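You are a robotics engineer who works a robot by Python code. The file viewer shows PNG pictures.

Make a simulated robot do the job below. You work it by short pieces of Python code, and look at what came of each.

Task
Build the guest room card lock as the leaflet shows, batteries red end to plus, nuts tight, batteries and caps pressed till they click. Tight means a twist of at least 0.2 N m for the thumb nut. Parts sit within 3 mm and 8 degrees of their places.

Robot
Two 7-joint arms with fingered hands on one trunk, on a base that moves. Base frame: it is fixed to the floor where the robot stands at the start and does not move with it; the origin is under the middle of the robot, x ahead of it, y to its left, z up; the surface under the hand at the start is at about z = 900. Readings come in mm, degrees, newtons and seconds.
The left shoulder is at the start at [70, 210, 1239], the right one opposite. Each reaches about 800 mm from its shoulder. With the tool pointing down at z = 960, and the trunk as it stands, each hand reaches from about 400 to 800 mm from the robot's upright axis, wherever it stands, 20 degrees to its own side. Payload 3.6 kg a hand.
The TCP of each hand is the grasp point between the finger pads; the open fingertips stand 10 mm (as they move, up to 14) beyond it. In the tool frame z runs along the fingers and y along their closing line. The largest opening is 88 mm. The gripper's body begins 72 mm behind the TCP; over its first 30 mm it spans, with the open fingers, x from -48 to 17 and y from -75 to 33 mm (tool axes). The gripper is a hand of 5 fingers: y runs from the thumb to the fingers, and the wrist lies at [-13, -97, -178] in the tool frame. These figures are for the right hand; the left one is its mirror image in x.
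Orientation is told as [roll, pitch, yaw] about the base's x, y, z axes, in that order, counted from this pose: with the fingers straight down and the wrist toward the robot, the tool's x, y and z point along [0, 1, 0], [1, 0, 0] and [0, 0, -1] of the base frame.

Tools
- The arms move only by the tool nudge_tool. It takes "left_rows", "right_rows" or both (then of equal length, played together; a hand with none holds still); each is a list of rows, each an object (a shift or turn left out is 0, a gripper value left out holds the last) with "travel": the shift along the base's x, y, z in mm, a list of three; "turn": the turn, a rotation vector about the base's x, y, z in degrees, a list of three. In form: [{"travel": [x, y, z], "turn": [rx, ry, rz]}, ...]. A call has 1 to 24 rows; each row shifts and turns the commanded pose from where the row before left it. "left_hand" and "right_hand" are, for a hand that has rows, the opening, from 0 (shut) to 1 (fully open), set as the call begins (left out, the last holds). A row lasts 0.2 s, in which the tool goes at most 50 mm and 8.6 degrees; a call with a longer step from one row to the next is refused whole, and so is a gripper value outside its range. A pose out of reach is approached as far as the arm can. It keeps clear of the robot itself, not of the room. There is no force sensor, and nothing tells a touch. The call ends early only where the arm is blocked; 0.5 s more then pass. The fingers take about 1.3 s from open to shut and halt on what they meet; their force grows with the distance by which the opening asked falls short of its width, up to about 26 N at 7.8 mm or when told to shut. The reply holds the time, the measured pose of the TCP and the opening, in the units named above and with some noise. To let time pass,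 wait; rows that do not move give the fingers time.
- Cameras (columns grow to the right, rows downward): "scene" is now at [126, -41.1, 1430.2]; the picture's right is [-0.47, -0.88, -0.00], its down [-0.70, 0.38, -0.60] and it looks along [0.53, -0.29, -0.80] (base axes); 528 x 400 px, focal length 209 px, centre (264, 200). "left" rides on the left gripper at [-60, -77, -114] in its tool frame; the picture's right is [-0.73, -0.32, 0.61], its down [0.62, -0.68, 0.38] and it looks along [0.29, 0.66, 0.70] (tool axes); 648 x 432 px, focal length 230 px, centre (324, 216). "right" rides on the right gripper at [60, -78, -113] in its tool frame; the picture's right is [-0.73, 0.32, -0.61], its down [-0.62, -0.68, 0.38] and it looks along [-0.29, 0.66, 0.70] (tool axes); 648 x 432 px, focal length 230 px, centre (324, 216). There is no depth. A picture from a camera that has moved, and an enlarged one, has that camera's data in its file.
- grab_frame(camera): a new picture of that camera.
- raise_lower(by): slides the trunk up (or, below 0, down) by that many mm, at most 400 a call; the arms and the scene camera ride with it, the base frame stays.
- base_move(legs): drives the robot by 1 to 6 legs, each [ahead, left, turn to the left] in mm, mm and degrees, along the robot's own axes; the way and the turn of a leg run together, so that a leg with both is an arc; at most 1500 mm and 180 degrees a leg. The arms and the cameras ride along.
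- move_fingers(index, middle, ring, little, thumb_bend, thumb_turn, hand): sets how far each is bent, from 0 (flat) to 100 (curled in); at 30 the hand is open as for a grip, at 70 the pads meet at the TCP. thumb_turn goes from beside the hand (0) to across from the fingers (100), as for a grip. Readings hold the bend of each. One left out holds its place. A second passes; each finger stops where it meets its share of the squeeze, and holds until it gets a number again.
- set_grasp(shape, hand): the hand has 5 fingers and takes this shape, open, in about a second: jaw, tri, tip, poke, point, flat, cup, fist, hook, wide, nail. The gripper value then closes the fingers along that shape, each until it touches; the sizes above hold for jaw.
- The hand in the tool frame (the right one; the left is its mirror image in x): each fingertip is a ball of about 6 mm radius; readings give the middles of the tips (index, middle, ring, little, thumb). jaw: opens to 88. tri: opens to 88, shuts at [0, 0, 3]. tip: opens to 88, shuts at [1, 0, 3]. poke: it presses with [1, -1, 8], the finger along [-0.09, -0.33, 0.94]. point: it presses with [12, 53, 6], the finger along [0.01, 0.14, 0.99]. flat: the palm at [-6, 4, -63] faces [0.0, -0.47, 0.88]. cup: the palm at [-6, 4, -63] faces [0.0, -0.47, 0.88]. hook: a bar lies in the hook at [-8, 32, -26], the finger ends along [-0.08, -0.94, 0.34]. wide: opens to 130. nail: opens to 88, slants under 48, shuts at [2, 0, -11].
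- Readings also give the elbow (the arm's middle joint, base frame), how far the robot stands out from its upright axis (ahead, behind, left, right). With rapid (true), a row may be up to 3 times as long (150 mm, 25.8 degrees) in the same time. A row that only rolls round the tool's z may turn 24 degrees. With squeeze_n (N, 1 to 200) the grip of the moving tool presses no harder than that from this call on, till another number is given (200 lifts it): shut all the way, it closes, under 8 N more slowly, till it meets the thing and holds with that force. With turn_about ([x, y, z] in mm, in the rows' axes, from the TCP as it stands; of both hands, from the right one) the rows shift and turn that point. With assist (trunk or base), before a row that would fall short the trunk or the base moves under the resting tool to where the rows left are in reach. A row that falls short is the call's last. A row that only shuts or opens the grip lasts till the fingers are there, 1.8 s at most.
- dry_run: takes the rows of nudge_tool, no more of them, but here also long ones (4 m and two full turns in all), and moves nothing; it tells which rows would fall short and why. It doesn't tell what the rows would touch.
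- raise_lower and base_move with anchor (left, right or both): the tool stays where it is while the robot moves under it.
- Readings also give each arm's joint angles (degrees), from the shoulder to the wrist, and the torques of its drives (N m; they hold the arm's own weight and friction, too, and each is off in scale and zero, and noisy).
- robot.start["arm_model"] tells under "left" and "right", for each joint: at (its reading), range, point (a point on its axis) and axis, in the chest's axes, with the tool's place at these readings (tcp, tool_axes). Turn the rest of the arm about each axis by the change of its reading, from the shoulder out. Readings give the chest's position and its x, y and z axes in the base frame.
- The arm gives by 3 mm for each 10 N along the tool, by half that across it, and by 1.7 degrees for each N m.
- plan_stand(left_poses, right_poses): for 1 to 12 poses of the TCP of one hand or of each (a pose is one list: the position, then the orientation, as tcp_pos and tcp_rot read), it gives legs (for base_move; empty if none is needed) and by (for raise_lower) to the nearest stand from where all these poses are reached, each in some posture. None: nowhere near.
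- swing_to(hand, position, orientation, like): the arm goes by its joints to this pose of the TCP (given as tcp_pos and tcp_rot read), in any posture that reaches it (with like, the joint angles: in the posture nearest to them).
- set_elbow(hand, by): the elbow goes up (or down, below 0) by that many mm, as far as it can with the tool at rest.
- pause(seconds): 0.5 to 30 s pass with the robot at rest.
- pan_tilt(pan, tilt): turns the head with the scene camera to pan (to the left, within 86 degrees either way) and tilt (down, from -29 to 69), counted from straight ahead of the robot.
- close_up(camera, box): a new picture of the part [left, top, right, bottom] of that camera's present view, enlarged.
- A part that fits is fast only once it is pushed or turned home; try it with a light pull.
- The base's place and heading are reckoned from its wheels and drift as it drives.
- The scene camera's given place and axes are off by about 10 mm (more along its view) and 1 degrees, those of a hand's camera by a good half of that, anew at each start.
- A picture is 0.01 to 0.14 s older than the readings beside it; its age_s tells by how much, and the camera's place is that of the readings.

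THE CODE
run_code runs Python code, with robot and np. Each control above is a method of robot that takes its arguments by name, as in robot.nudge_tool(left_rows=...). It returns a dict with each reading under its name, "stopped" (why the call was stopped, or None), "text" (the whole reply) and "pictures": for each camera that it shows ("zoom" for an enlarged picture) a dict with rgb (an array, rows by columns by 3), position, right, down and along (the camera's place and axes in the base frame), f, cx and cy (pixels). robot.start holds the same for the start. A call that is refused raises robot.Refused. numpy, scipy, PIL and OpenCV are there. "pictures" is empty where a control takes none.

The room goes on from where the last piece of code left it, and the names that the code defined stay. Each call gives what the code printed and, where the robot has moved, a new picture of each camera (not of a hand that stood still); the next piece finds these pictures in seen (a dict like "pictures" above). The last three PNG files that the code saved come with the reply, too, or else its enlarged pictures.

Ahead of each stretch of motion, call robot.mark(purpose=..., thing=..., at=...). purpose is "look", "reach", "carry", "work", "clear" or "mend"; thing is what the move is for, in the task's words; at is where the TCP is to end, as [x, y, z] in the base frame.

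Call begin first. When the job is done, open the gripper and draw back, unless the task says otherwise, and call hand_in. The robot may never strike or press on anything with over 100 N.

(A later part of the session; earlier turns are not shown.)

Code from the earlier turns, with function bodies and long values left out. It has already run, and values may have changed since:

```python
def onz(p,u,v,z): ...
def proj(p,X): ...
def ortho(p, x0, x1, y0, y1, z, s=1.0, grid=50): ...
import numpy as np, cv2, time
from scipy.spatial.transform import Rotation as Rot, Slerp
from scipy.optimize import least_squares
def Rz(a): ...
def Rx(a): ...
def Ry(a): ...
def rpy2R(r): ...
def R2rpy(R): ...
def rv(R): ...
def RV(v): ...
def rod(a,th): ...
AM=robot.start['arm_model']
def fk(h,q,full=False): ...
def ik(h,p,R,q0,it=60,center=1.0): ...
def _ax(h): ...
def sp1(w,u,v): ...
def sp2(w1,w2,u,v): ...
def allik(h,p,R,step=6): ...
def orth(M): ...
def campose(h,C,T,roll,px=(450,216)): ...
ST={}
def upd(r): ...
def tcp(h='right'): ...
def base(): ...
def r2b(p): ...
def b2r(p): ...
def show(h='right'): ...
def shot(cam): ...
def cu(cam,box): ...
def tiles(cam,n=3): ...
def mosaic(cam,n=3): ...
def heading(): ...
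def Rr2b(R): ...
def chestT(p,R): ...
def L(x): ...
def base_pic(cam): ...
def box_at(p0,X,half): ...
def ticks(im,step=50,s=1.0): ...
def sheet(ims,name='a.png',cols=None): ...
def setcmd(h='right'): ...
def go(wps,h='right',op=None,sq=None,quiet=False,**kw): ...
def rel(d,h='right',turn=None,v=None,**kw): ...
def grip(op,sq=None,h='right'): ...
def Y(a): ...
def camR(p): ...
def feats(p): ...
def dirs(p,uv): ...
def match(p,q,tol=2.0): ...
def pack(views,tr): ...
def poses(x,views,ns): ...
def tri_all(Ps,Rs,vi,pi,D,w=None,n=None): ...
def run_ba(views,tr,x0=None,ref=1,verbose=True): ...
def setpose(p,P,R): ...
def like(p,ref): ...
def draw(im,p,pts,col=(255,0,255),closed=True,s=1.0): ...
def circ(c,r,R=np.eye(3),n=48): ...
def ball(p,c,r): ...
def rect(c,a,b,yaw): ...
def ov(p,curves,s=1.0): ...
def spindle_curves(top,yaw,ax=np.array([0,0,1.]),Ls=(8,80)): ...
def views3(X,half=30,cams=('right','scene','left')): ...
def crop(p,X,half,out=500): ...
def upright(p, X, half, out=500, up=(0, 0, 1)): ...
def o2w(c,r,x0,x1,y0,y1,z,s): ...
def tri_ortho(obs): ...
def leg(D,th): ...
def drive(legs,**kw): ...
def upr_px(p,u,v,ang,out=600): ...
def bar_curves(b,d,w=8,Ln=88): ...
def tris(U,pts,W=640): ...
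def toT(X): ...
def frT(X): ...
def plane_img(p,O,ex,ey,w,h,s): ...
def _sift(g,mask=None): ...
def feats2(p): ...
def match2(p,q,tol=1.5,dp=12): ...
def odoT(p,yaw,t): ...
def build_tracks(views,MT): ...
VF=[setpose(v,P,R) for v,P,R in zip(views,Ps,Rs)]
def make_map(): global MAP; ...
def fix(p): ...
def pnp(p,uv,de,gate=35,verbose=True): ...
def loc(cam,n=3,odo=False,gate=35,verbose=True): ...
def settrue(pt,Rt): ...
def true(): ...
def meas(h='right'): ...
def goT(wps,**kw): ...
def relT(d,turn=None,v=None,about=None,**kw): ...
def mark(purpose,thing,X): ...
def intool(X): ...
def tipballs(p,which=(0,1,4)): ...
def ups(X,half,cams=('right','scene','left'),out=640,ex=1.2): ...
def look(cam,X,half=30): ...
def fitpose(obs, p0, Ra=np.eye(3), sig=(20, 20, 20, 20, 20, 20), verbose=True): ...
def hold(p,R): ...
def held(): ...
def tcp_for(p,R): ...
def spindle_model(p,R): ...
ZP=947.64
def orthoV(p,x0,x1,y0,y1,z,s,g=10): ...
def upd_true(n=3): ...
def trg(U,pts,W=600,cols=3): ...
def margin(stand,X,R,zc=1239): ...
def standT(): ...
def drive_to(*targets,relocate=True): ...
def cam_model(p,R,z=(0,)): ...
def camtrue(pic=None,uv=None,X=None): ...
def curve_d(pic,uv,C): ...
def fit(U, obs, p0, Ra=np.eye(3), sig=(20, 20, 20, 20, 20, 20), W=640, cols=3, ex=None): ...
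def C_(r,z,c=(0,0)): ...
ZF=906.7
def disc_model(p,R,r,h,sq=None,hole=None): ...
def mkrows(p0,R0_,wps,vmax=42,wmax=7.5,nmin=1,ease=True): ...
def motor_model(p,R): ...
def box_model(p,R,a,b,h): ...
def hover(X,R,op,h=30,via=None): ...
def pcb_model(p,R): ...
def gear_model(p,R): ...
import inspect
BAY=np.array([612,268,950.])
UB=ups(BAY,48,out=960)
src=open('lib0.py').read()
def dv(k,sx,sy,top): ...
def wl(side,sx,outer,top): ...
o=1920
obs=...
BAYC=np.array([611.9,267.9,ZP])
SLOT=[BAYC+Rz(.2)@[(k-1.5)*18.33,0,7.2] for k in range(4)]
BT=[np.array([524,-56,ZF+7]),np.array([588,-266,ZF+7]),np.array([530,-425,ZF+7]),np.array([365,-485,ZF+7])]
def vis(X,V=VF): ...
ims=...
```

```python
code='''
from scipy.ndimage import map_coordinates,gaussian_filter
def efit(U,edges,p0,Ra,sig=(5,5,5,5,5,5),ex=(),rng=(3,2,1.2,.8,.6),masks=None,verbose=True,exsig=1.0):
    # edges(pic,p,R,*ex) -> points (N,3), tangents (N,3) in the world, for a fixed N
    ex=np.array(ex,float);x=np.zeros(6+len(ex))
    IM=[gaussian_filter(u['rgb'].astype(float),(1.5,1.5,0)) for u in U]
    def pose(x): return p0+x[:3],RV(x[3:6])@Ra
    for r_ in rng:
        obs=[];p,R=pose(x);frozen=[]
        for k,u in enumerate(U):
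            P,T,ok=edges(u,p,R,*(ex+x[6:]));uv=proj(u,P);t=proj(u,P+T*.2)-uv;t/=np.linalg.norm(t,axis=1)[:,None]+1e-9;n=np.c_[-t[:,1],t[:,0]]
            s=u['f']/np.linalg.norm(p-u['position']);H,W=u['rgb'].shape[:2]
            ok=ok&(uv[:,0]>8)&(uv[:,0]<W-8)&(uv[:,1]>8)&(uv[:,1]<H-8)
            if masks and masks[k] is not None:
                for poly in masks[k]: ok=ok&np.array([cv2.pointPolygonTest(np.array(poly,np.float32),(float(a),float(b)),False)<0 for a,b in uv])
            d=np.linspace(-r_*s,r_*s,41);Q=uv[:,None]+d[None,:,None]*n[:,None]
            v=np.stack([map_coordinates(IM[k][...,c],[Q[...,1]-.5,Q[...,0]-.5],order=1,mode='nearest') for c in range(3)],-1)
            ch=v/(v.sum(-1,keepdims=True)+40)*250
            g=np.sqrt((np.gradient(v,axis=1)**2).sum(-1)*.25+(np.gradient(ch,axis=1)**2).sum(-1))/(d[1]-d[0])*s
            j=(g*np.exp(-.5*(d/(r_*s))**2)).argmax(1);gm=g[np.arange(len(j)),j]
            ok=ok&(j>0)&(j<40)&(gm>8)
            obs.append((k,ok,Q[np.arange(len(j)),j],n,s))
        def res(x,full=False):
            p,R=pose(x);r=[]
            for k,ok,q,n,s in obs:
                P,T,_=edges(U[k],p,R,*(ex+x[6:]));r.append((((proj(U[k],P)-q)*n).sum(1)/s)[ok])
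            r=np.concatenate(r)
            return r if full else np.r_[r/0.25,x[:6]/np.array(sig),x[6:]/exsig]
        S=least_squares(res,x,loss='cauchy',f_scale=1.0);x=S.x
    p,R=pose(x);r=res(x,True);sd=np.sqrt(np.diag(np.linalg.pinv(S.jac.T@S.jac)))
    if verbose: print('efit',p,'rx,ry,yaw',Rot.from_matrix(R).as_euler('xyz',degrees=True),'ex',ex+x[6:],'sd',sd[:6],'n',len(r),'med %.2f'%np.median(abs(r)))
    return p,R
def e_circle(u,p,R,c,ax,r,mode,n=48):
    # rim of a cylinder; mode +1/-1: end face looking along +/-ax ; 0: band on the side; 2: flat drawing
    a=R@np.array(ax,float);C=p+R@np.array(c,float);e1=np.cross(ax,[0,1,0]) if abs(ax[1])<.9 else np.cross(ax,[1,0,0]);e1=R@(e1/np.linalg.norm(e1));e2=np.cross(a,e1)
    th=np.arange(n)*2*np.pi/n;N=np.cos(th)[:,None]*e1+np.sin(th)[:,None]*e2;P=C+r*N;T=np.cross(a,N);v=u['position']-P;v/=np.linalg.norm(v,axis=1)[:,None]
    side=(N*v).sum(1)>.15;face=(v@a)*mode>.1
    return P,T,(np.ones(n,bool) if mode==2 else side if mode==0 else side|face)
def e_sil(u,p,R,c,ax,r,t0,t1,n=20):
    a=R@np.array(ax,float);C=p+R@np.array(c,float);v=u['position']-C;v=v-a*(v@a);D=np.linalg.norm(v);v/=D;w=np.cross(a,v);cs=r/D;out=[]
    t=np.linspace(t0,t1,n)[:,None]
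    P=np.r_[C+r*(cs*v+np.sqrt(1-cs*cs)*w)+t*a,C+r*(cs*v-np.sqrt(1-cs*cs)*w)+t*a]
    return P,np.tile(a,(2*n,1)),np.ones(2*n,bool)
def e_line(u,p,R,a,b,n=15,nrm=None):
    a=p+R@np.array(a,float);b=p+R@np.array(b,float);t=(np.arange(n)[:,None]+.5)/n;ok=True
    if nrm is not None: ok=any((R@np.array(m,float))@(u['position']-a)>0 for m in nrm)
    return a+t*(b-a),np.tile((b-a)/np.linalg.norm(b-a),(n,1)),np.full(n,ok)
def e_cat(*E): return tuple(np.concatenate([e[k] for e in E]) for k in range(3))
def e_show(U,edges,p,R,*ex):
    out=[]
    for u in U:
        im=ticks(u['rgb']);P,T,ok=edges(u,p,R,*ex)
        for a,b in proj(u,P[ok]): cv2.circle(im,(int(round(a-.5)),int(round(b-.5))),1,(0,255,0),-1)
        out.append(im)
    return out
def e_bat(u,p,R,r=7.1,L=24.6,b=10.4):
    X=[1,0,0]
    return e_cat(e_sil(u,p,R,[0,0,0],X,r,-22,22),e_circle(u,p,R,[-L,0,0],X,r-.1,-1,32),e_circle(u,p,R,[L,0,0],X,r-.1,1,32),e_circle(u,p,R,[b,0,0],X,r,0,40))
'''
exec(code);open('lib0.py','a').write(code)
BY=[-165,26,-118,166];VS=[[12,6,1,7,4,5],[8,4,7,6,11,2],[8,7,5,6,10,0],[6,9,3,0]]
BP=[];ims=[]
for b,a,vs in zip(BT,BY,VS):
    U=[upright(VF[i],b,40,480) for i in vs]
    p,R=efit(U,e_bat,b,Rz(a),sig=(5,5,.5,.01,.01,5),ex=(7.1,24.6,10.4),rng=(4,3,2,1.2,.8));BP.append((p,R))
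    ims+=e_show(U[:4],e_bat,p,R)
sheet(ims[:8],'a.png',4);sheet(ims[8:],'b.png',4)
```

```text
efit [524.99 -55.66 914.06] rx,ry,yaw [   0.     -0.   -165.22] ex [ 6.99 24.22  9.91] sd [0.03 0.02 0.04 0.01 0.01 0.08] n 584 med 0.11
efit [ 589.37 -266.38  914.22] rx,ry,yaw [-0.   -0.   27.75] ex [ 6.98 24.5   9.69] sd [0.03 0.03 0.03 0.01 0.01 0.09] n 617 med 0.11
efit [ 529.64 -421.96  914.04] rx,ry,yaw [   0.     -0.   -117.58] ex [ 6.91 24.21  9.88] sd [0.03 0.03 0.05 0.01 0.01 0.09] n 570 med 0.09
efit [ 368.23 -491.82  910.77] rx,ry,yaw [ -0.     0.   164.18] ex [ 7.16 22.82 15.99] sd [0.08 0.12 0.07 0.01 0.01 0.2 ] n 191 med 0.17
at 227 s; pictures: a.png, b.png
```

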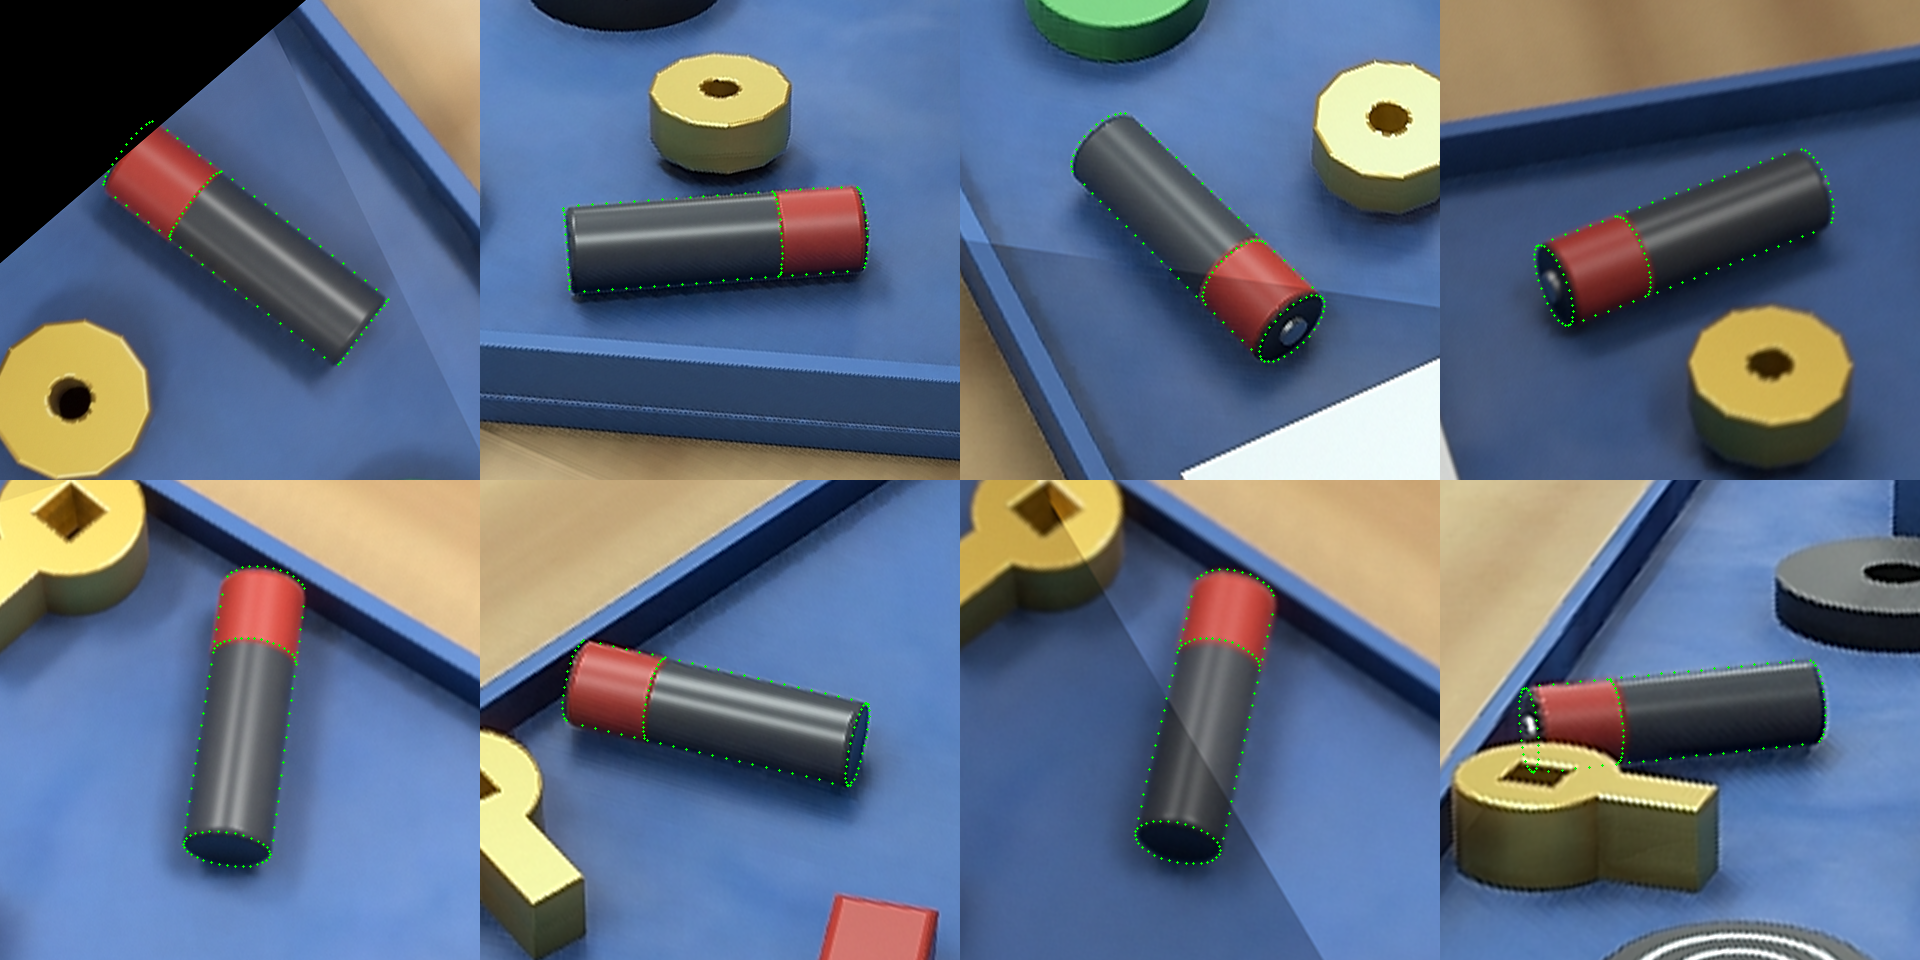

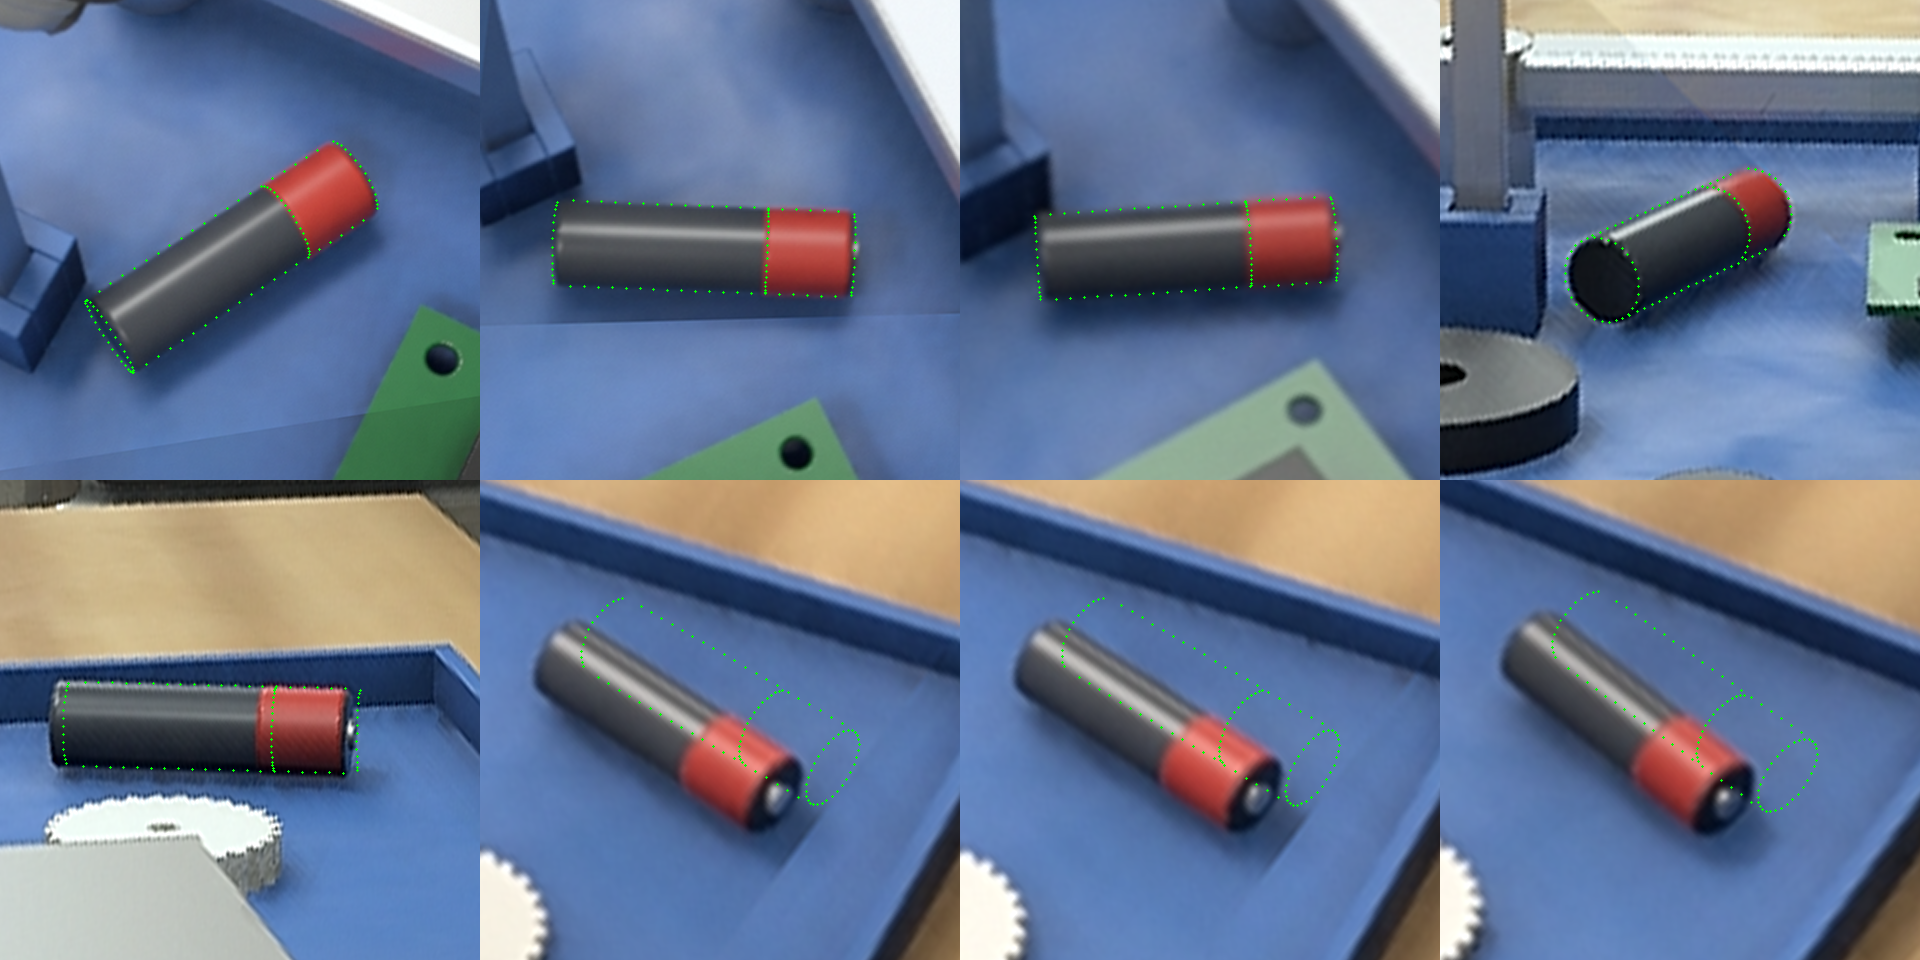

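```python
def e_bat(u,p,R,r=7.05,L=24.35,b=9.8):
    X=[1,0,0]
    return e_cat(e_sil(u,p,R,[0,0,0],X,r,-22,22),e_circle(u,p,R,[-L,0,0],X,r-.1,-1,32),e_circle(u,p,R,[L,0,0],X,r-.1,1,32),e_circle(u,p,R,[b,0,0],X,r,0,40))
b=np.array([365.5,-481,914.]);U=[upright(VF[i],b,40,480) for i in VS[3]]
BP[3]=efit(U,e_bat,b,Rz(165),sig=(5,5,.3,.01,.01,5),rng=(3,2,1.2,.8));sheet(e_show(U,e_bat,*BP[3]),'a.png',4)
def yawof(R): return np.degrees(np.arctan2(R[1,0],R[0,0]))
for k,(p,R) in enumerate(BP):
    yw=(yawof(R)+90+180)%360-180;print('bat',k,p,yw)
    print([(y,margin((6,y,0),p+[0,0,3],Y(yw))[0]) for y in range(-500,500,50)])
print('bay',[(y,[margin((6,y,0),SLOT[k]+[0,0,12],Y(0))[0] for k in(0,3)]) for y in range(100,650,50)])
print(standT(),ST['chest position'],ST['right_joint angles'],AM['right']['range'])
```

```text
efit [ 367.38 -478.36  914.11] rx,ry,yaw [ -0.     0.   162.15] ex [] sd [0.06 0.06 0.06 0.01 0.01 0.14] n 256 med 0.08
bat 0 [524.99 -55.66 914.06] -75.21911320093923
[(-500, -1), (-450, -1), (-400, -1), (-350, -1), (-300, -1), (-250, -1), (-200, -1), (-150, -1), (-100, -1), (-50, 3), (0, 3), (50, 3), (100, 3), (150, 3), (200, 3), (250, 3), (300, 4), (350, 7), (400, 11), (450, 13)]
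bat 1 [ 589.37 -266.38  914.22] 117.7476614882084
[(-500, -1), (-450, -1), (-400, -1), (-350, -1), (-300, -1), (-250, 2), (-200, 4), (-150, 4), (-100, 0), (-50, -1), (0, -1), (50, -1), (100, -1), (150, -1), (200, -1), (250, -1), (300, -1), (350, -1), (400, -1), (450, -1)]
bat 2 [ 529.64 -421.96  914.04] -27.57970614767072
[(-500, 9), (-450, 11), (-400, 11), (-350, 11), (-300, 11), (-250, 11), (-200, 13), (-150, 17), (-100, 20), (-50, 25), (0, 30), (50, 35), (100, 41), (150, 45), (200, 48), (250, 39), (300, -1), (350, -1), (400, -1), (450, -1)]
bat 3 [ 367.38 -478.36  914.11] -107.84664576619485
[(-500, 2), (-450, 4), (-400, 4), (-350, 3), (-300, 3), (-250, 2), (-200, -1), (-150, -1), (-100, -1), (-50, 4), (0, 12), (50, 16), (100, 19), (150, 18), (200, 14), (250, 16), (300, 23), (350, -1), (400, -1), (450, -1)]
bay [(100, [8, -1]), (150, [16, 12]), (200, [22, 21]), (250, [23, 27]), (300, [23, 27]), (350, [25, 27]), (400, [27, 29]), (450, [27, 32]), (500, [30, 35]), (550, [34, 35]), (600, [35, 38])]
[  6.58 473.8   -0.26] [225.2, 499.6, 1242.0] [93.6, 42.1, -100.7, 97.8, 56.2, -62.9, 67.4] [[-66.0, 170.0], [-23.0, 147.0], [-147.0, 147.0], [2.0, 144.0], [-164.0, 164.0], [-81.0, 81.0], [-172.0, 172.0]]
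at 227 s; pictures: a.png
```

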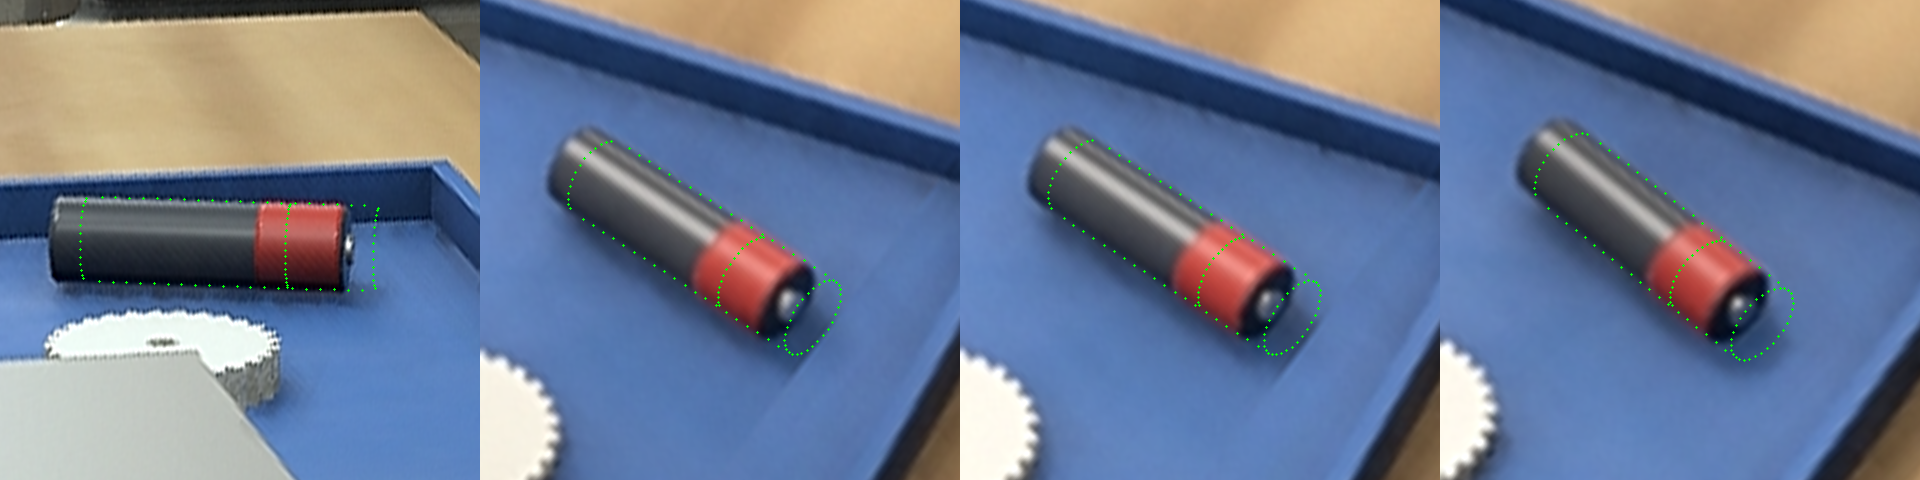

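```python
b=np.array([372.2,-480,914.]);U=[upright(VF[i],b,40,480) for i in VS[3]]
BP[3]=efit(U,e_bat,b,Rz(163),sig=(5,5,.3,.01,.01,5),rng=(3,2,1.2,.8));sheet(e_show(U,e_bat,*BP[3]),'a.png',4)
p=BP[1][0]+[0,0,3]
res_=[]
for y in (-350,-250,-150,-50,50,150):
  for dz in (0,100,200):
    for hd in (0,15):
      for ln in (-15,0,15):
        R=Y(117.7)@Rx(ln)
        m=margin((6 if hd==0 else -20,y,hd),p,R,1239+dz);res_.append((m[0],y,dz,hd,ln,m[1]))
res_.sort(key=lambda t:-t[0])
for r in res_[:25]: print(r)
print([ (k,ST[k]) for k in ST if 'stands' in k or 'out' in k])
```

```text
efit [ 372.36 -479.89  914.19] rx,ry,yaw [  0.    -0.   161.78] ex [] sd [0.03 0.05 0.05 0.01 0.01 0.1 ] n 414 med 0.08
(22, -250, 100, 15, 15, [77, 18, -120, 39, 135, -59, -96])
(22, -150, 100, 15, 15, [78, 32, -120, 49, 134, -58, -102])
(19, -250, 0, 15, 15, [90, 26, -120, 58, 132, -62, -86])
(19, -150, 0, 15, 15, [95, 38, -128, 64, 136, -61, -95])
(19, -50, 100, 15, 15, [80, 40, -128, 47, 143, -60, -116])
(17, -350, 0, 15, 15, [89, 6, -128, 39, 145, -63, -87])
(16, -150, 0, 0, 15, [92, 14, -128, 52, 142, -64, -99])
(15, -250, 0, 0, 15, [89, -1, -128, 40, 145, -66, -94])
(15, -150, 100, 0, 15, [76, 5, -128, 28, 144, -65, -110])
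(15, -50, 0, 15, 15, [95, 48, -128, 63, 135, -66, -105])
(13, -250, 0, 15, 0, [87, 26, -120, 48, 151, -67, -102])
(13, -50, 100, 0, 15, [76, 16, -128, 30, 145, -68, -119])
(12, -50, 0, 0, 15, [92, 25, -128, 52, 140, -68, -108])
(10, 50, 100, 15, 15, [74, 42, -128, 30, 149, -70, -131])
(9, -350, 0, 15, 0, [83, 8, -120, 29, 154, -70, -99])
(9, -150, 0, 15, 0, [87, 38, -120, 52, 149, -71, -108])
(9, 50, 0, 15, 15, [96, 52, -136, 53, 143, -71, -121])
(6, -150, 100, 15, 0, [71, 25, -120, 25, 156, -75, -122])
(6, 50, 0, 0, 15, [92, 29, -136, 42, 148, -74, -123])
(4, -150, 0, 0, 0, [86, 12, -128, 35, 159, -77, -113])
(2, -250, 0, 0, 0, [82, -3, -128, 21, 161, -78, -108])
(2, -50, 0, 15, 0, [91, 43, -136, 46, 161, -78, -123])
(-1, -350, 0, 0, -15, None)
(-1, -350, 0, 0, 0, None)
(-1, -350, 0, 0, 15, None)
[('stands out', [660.0, 267.0, 497.0, 465.0]), ("right joints allow a turn about the tool's z of", [80.0, -100.0])]
at 227 s; pictures: a.png
```

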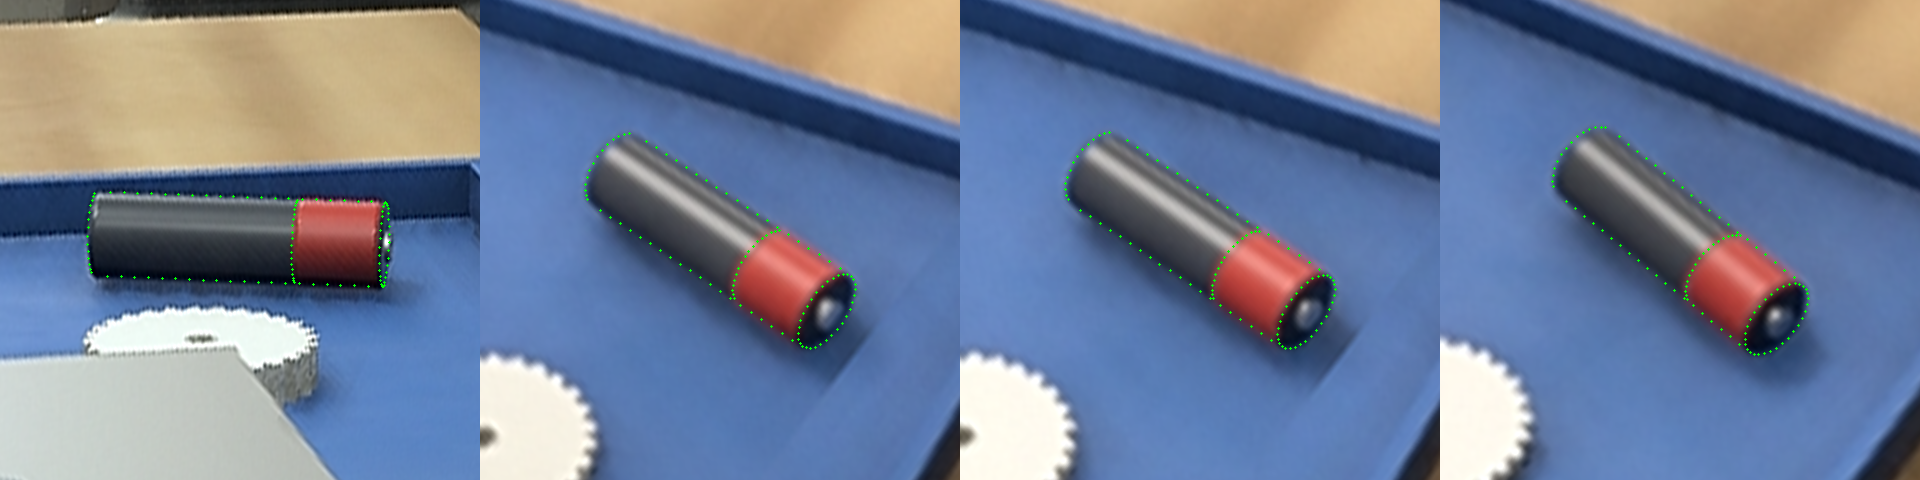

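```python
def planeview(pic,O,ex,ey,w,h,s=12):
    # picture resampled on the plane O + a*ex + b*ey, a in -w..w (right), b in h[0]..h[1] (up)
    a=np.arange(-w,w,1/s);b=np.arange(h[1],h[0],-1/s);A,B=np.meshgrid(a,b)
    P=np.array(O)+A[...,None]*np.array(ex)+B[...,None]*np.array(ey);uv=proj(pic,P.reshape(-1,3)).reshape(A.shape+(2,)).astype(np.float32)-.5
    im=cv2.remap(pic['rgb'].astype(np.uint8),uv[...,0],uv[...,1],cv2.INTER_CUBIC)
    im=(255*(im/255.)**.7).astype(np.uint8)
    for t in range(-int(w)//10*10,int(w)+1,10):
        x=int((t+w)*s);cv2.line(im,(x,0),(x,im.shape[0]),(0,255,255),1);cv2.putText(im,str(t),(x+2,12),0,.45,(255,255,0),1)
    for t in range(int(h[0])//10*10,int(h[1])+1,10):
        y=int((h[1]-t)*s);cv2.line(im,(0,y),(im.shape[1],y),(0,255,255),1);cv2.putText(im,str(t),(2,y-2),0,.45,(255,255,0),1)
    return im
pt,Rt=true();z=fix(look('left',pt+[0,0,15],55))
print(ST['right_fingertips'],z['position'])
sheet([planeview(z,pt+Rt@[8,0,0],-Rt[:,1],-Rt[:,2],45,(-20,50),10),planeview(z,pt,-Rt[:,1],-Rt[:,2],45,(-20,50),10)],'a.png',2)
U=[upright(VF[i],[530,-93,914],25,480) for i in (12,6,1,7)]
def e_nut(u,p,R,r=12.8,h=13,rh=3.2):
    Z=[0,0,1];return e_cat(e_sil(u,p,R,[0,0,0],Z,r,1,h-1,8),e_circle(u,p,R,[0,0,0],Z,r,-1),e_circle(u,p,R,[0,0,h],Z,r,1),e_circle(u,p,R,[0,0,h],Z,rh,2,16))
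N1=efit(U,e_nut,np.array([530,-93,907.]),np.eye(3),sig=(5,5,.3,.01,.01,.01),ex=(12.8,12,3.2),rng=(4,3,2,1.2,.8),exsig=2)
sheet(e_show(U,e_nut,*N1,12.8,12,3.2),'b.png',4)
```

```text
[[7.2, 19.9, 3.3], [-7.9, 19.6, 3.1], [-21.8, -5.7, -45.0], [-30.9, -7.5, -52.4], [1.4, -21.0, 1.7]] [ 495.49  680.63 1097.5 ]
efit [529.01 -93.87 910.2 ] rx,ry,yaw [-0.  0.  0.] ex [12.46 10.22  3.38] sd [0.03 0.03 0.08 0.01 0.01 0.01] n 381 med 0.13
at 227 s; pictures: a.png, b.png
```

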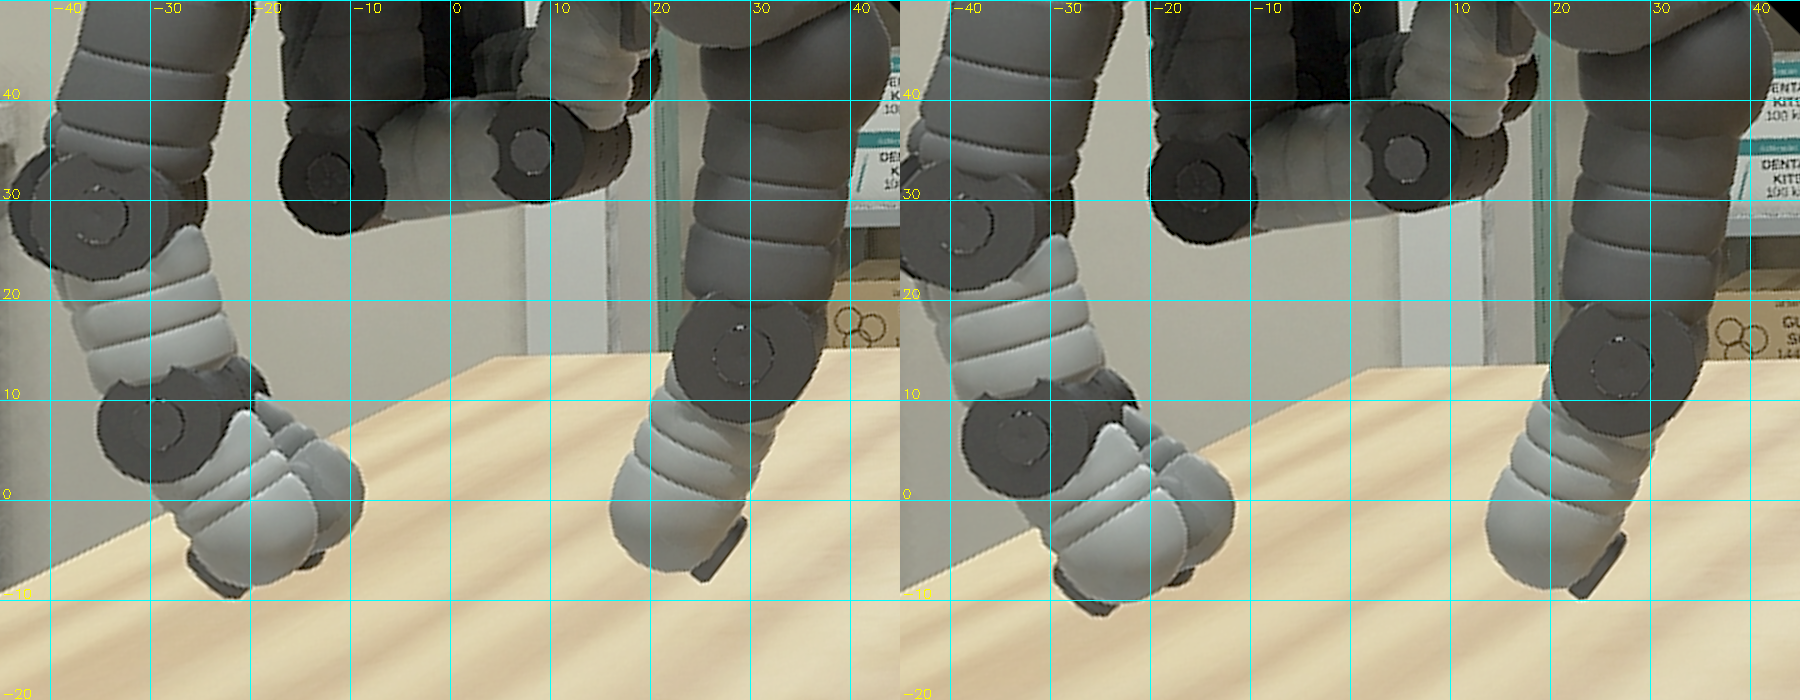

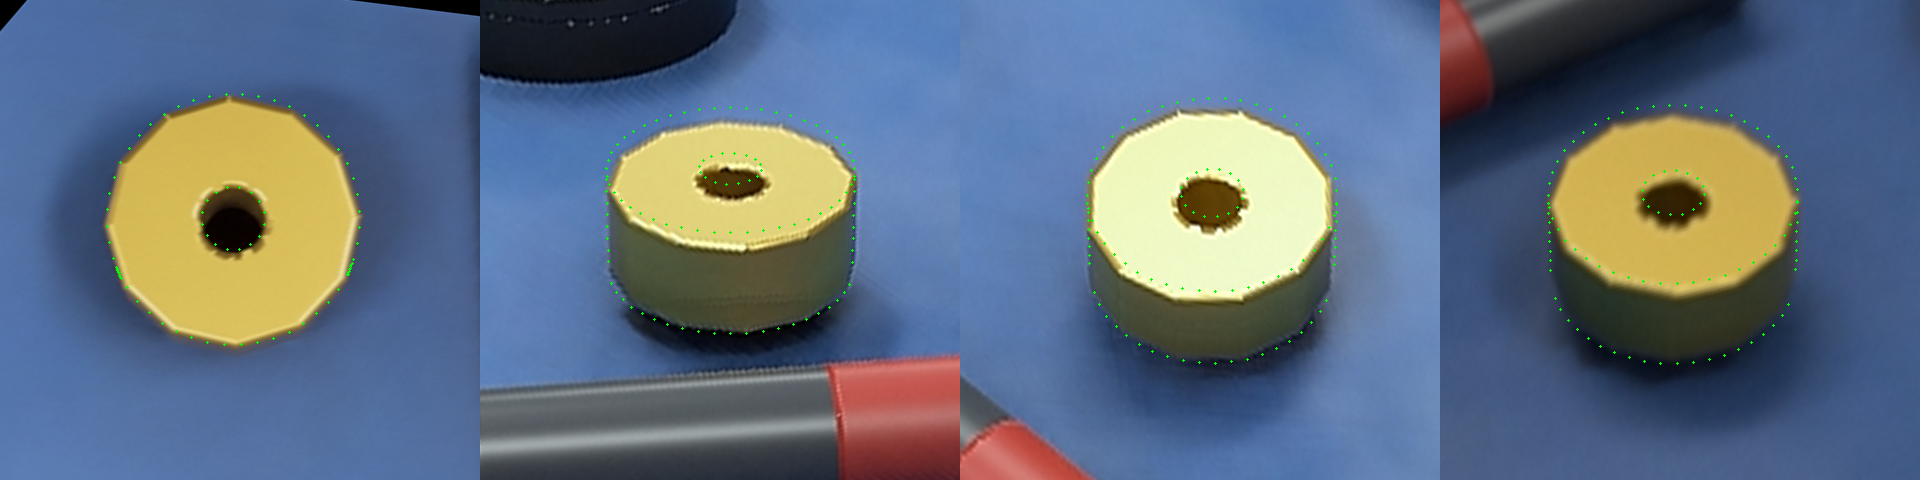

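```python
def batgrasp(p,R,off=0,lean=-3,side=0,dyaw=0):
    yw=(yawof(R)+90+180)%360-180+dyaw;Rt=Y(yw)@Rx(lean)
    c=p-R[:,0]*off-Y(yw)[:,1]*side+[0,0,0.5]
    return c-Rt@[0,-0.5,2.5],Rt
G,RG=batgrasp(*BP[0],off=4,side=0.8);print(G)
mark('reach','battery',G)
hover(G,RG,0.23,h=24,via=[(np.array([570,140,1030.]),Y(-40),42)])
camtrue()
U=ups(BP[0][0],42,cams=('right','scene'),out=800)
pb,Rb=efit(U[:1],e_bat,BP[0][0],BP[0][1],sig=(4,4,.2,.01,.01,1),rng=(4,3,2,1.2,.8))
sheet(e_show(U,e_bat,pb,Rb),'a.png',2)
```

```text
[528.75 -54.22 917.08]
t=230.1 aim [528.75 -54.22 941.08] meas-aim [-0.08 -1.22 -2.08] [-0.1   0.39 -0.06] w 17.6 q [  95   65 -120   83   53  -72  108]
 camtrue-aim [-0.56 -0.96 -1.34] [-0.16  0.41 -0.1 ]
efit [525.49 -55.09 914.07] rx,ry,yaw [  -0.      0.   -165.42] ex [] sd [0.11 0.16 0.19 0.01 0.01 0.39] n 70 med 0.19
at 230 s; pictures: scene, right, a.png
```

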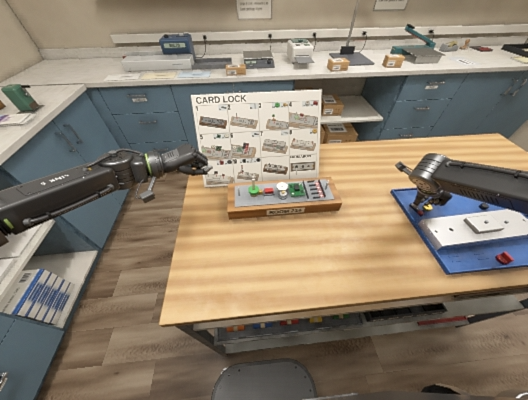

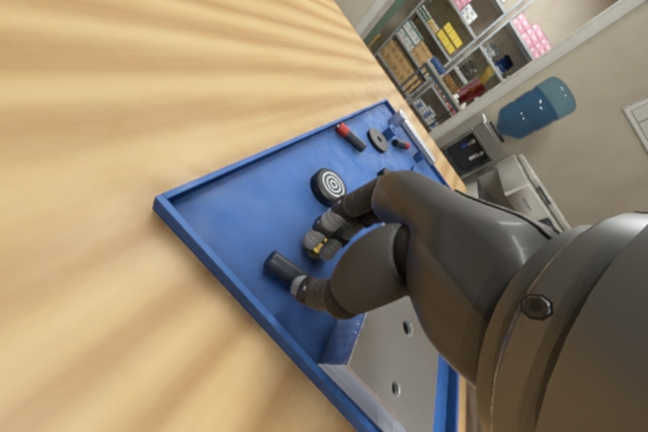

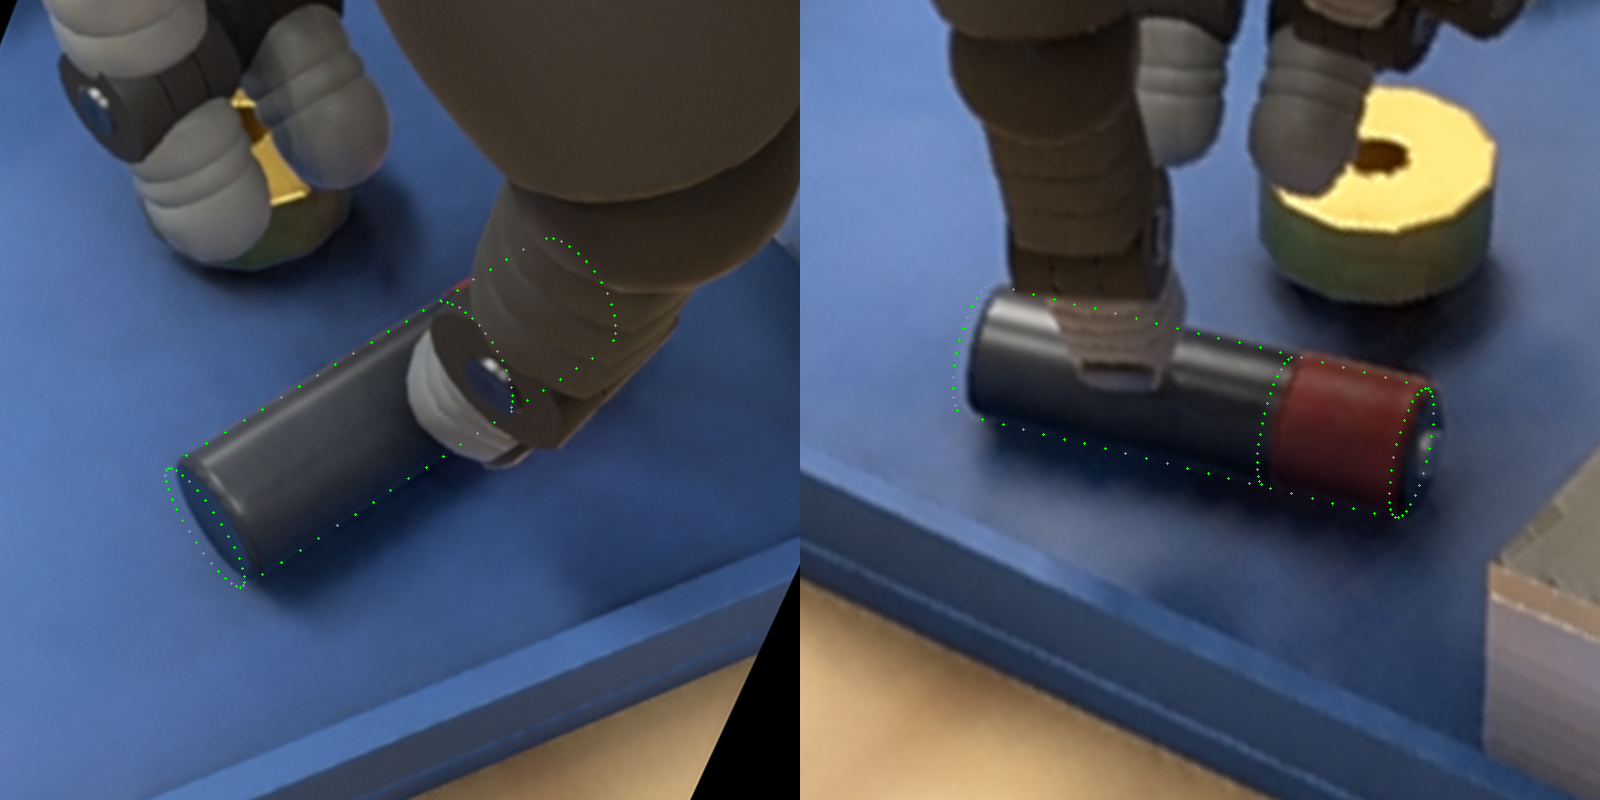

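```python
print(ST['right_fingertips'])
pb=np.array([524.4,-55.4,914.1]);Rb=BP[0][1]
T_=np.array(ST['right_fingertips']);mid=(T_[0,1]+T_[1,1])/4+T_[4,1]/2;print(mid)
G,RG=batgrasp(pb,Rb,off=4,side=0.3+mid+0.5)
goT([(G+[0,0,12],RG,6),(G+[0,0,3],RG,4.5),(G,RG,1.5)])
camtrue()
U=ups(pb,42,cams=('right','scene'),out=800)
print(intool(pb),ST['right_fingertips'])
sheet(e_show(U,e_bat,pb,Rb),'a.png',2)
```

```text
[[7.0, 15.8, 4.3], [-7.9, 15.8, 3.9], [-21.8, -5.7, -45.0], [-29.2, -7.8, -51.8], [-0.3, -15.4, 4.0]]
0.20000000000000018
t=232.1 aim [528.11 -53.77 917.12] meas-aim [ 0.02 -1.65 -0.32] [-0.17 -0.15 -0.13] w 19.4 q [  92   64 -120   82   52  -69  110]
 camtrue-aim [0.85 0.23 1.29] [-0.21 -0.09 -0.1 ]
[-4.88  0.4   4.34] [[6.4, 16.2, 2.4], [-6.6, 16.1, 2.7], [-21.8, -5.7, -45.0], [-29.2, -7.8, -51.8], [-0.3, -15.4, 4.0]]
at 232 s; pictures: scene, right, a.png
```

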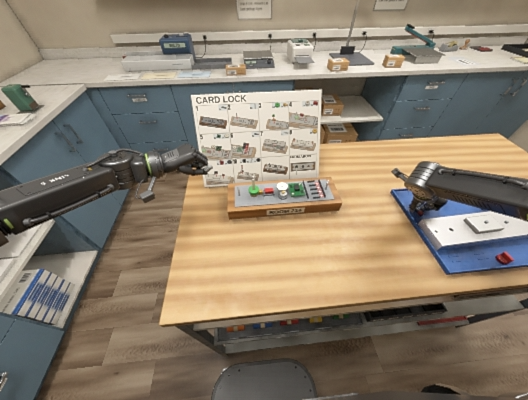

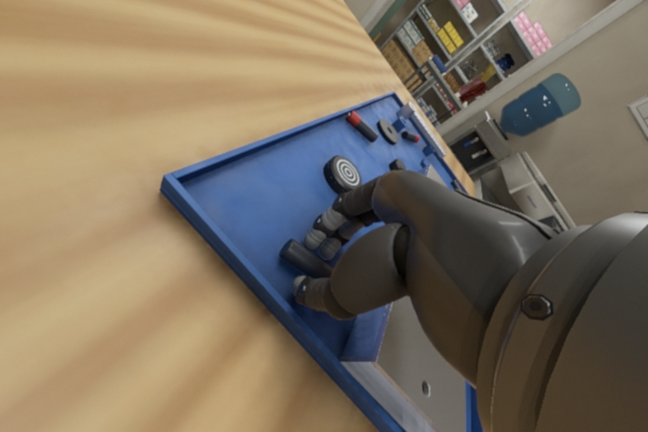

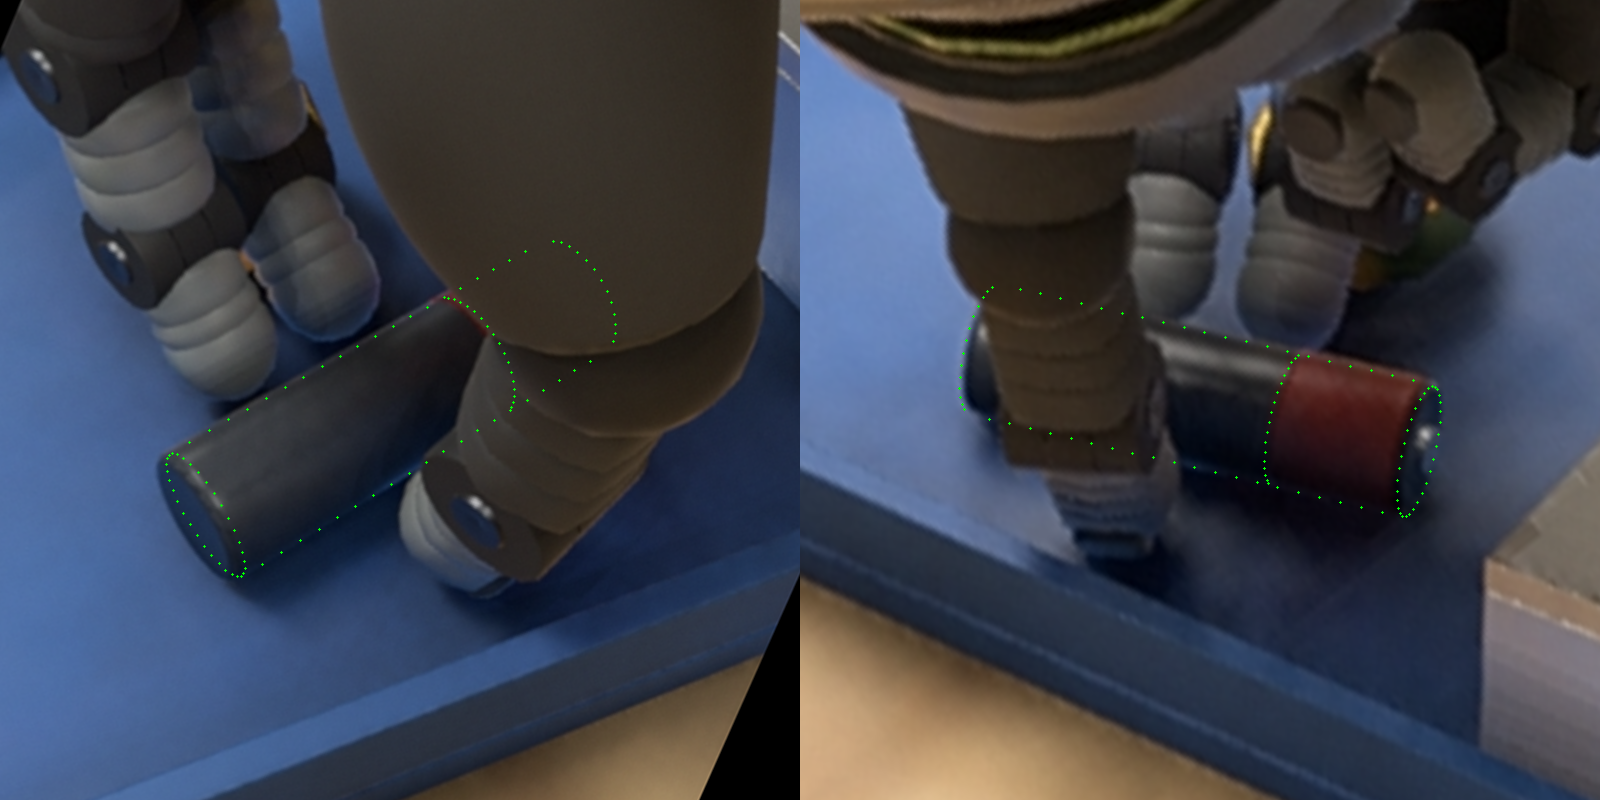

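```python
grip(0,7)
mark('carry','battery',SLOT[3]+[0,0,10])
p,R=true();goT([(p+[0,0,8],R,4),(p+[0,0,30],R,11)])
pt,Rt=true();pg=pt+Rt@[-4,0,3.5]
U=ups(pg,42,cams=('right','scene'),out=800)
print(ST['right_fingertips'])
sheet(e_show(U,e_bat,pg,Rb),'a.png',2)
```

```text
grip w 7.4 tips [[7.4, 11.5, 3.7], [-7.3, 12.0, 3.6], [-21.3, -6.0, -51.2], [-31.1, -7.4, -56.2], [-0.2, -11.1, 2.9]] err [-1.56 -4.74 -0.85]
t=235.3 aim [528.95 -53.54 948.41] meas-aim [-1.68 -0.37  1.29] [ 0.14 -0.03 -0.04] w 8.7 q [  95   66 -119   85   52  -73  107]
[[7.4, 11.5, 3.7], [-7.3, 12.0, 3.6], [-21.1, -3.6, -55.7], [-30.9, -5.0, -59.2], [-0.2, -11.1, 2.9]]
at 235 s; pictures: scene, right, a.png
```

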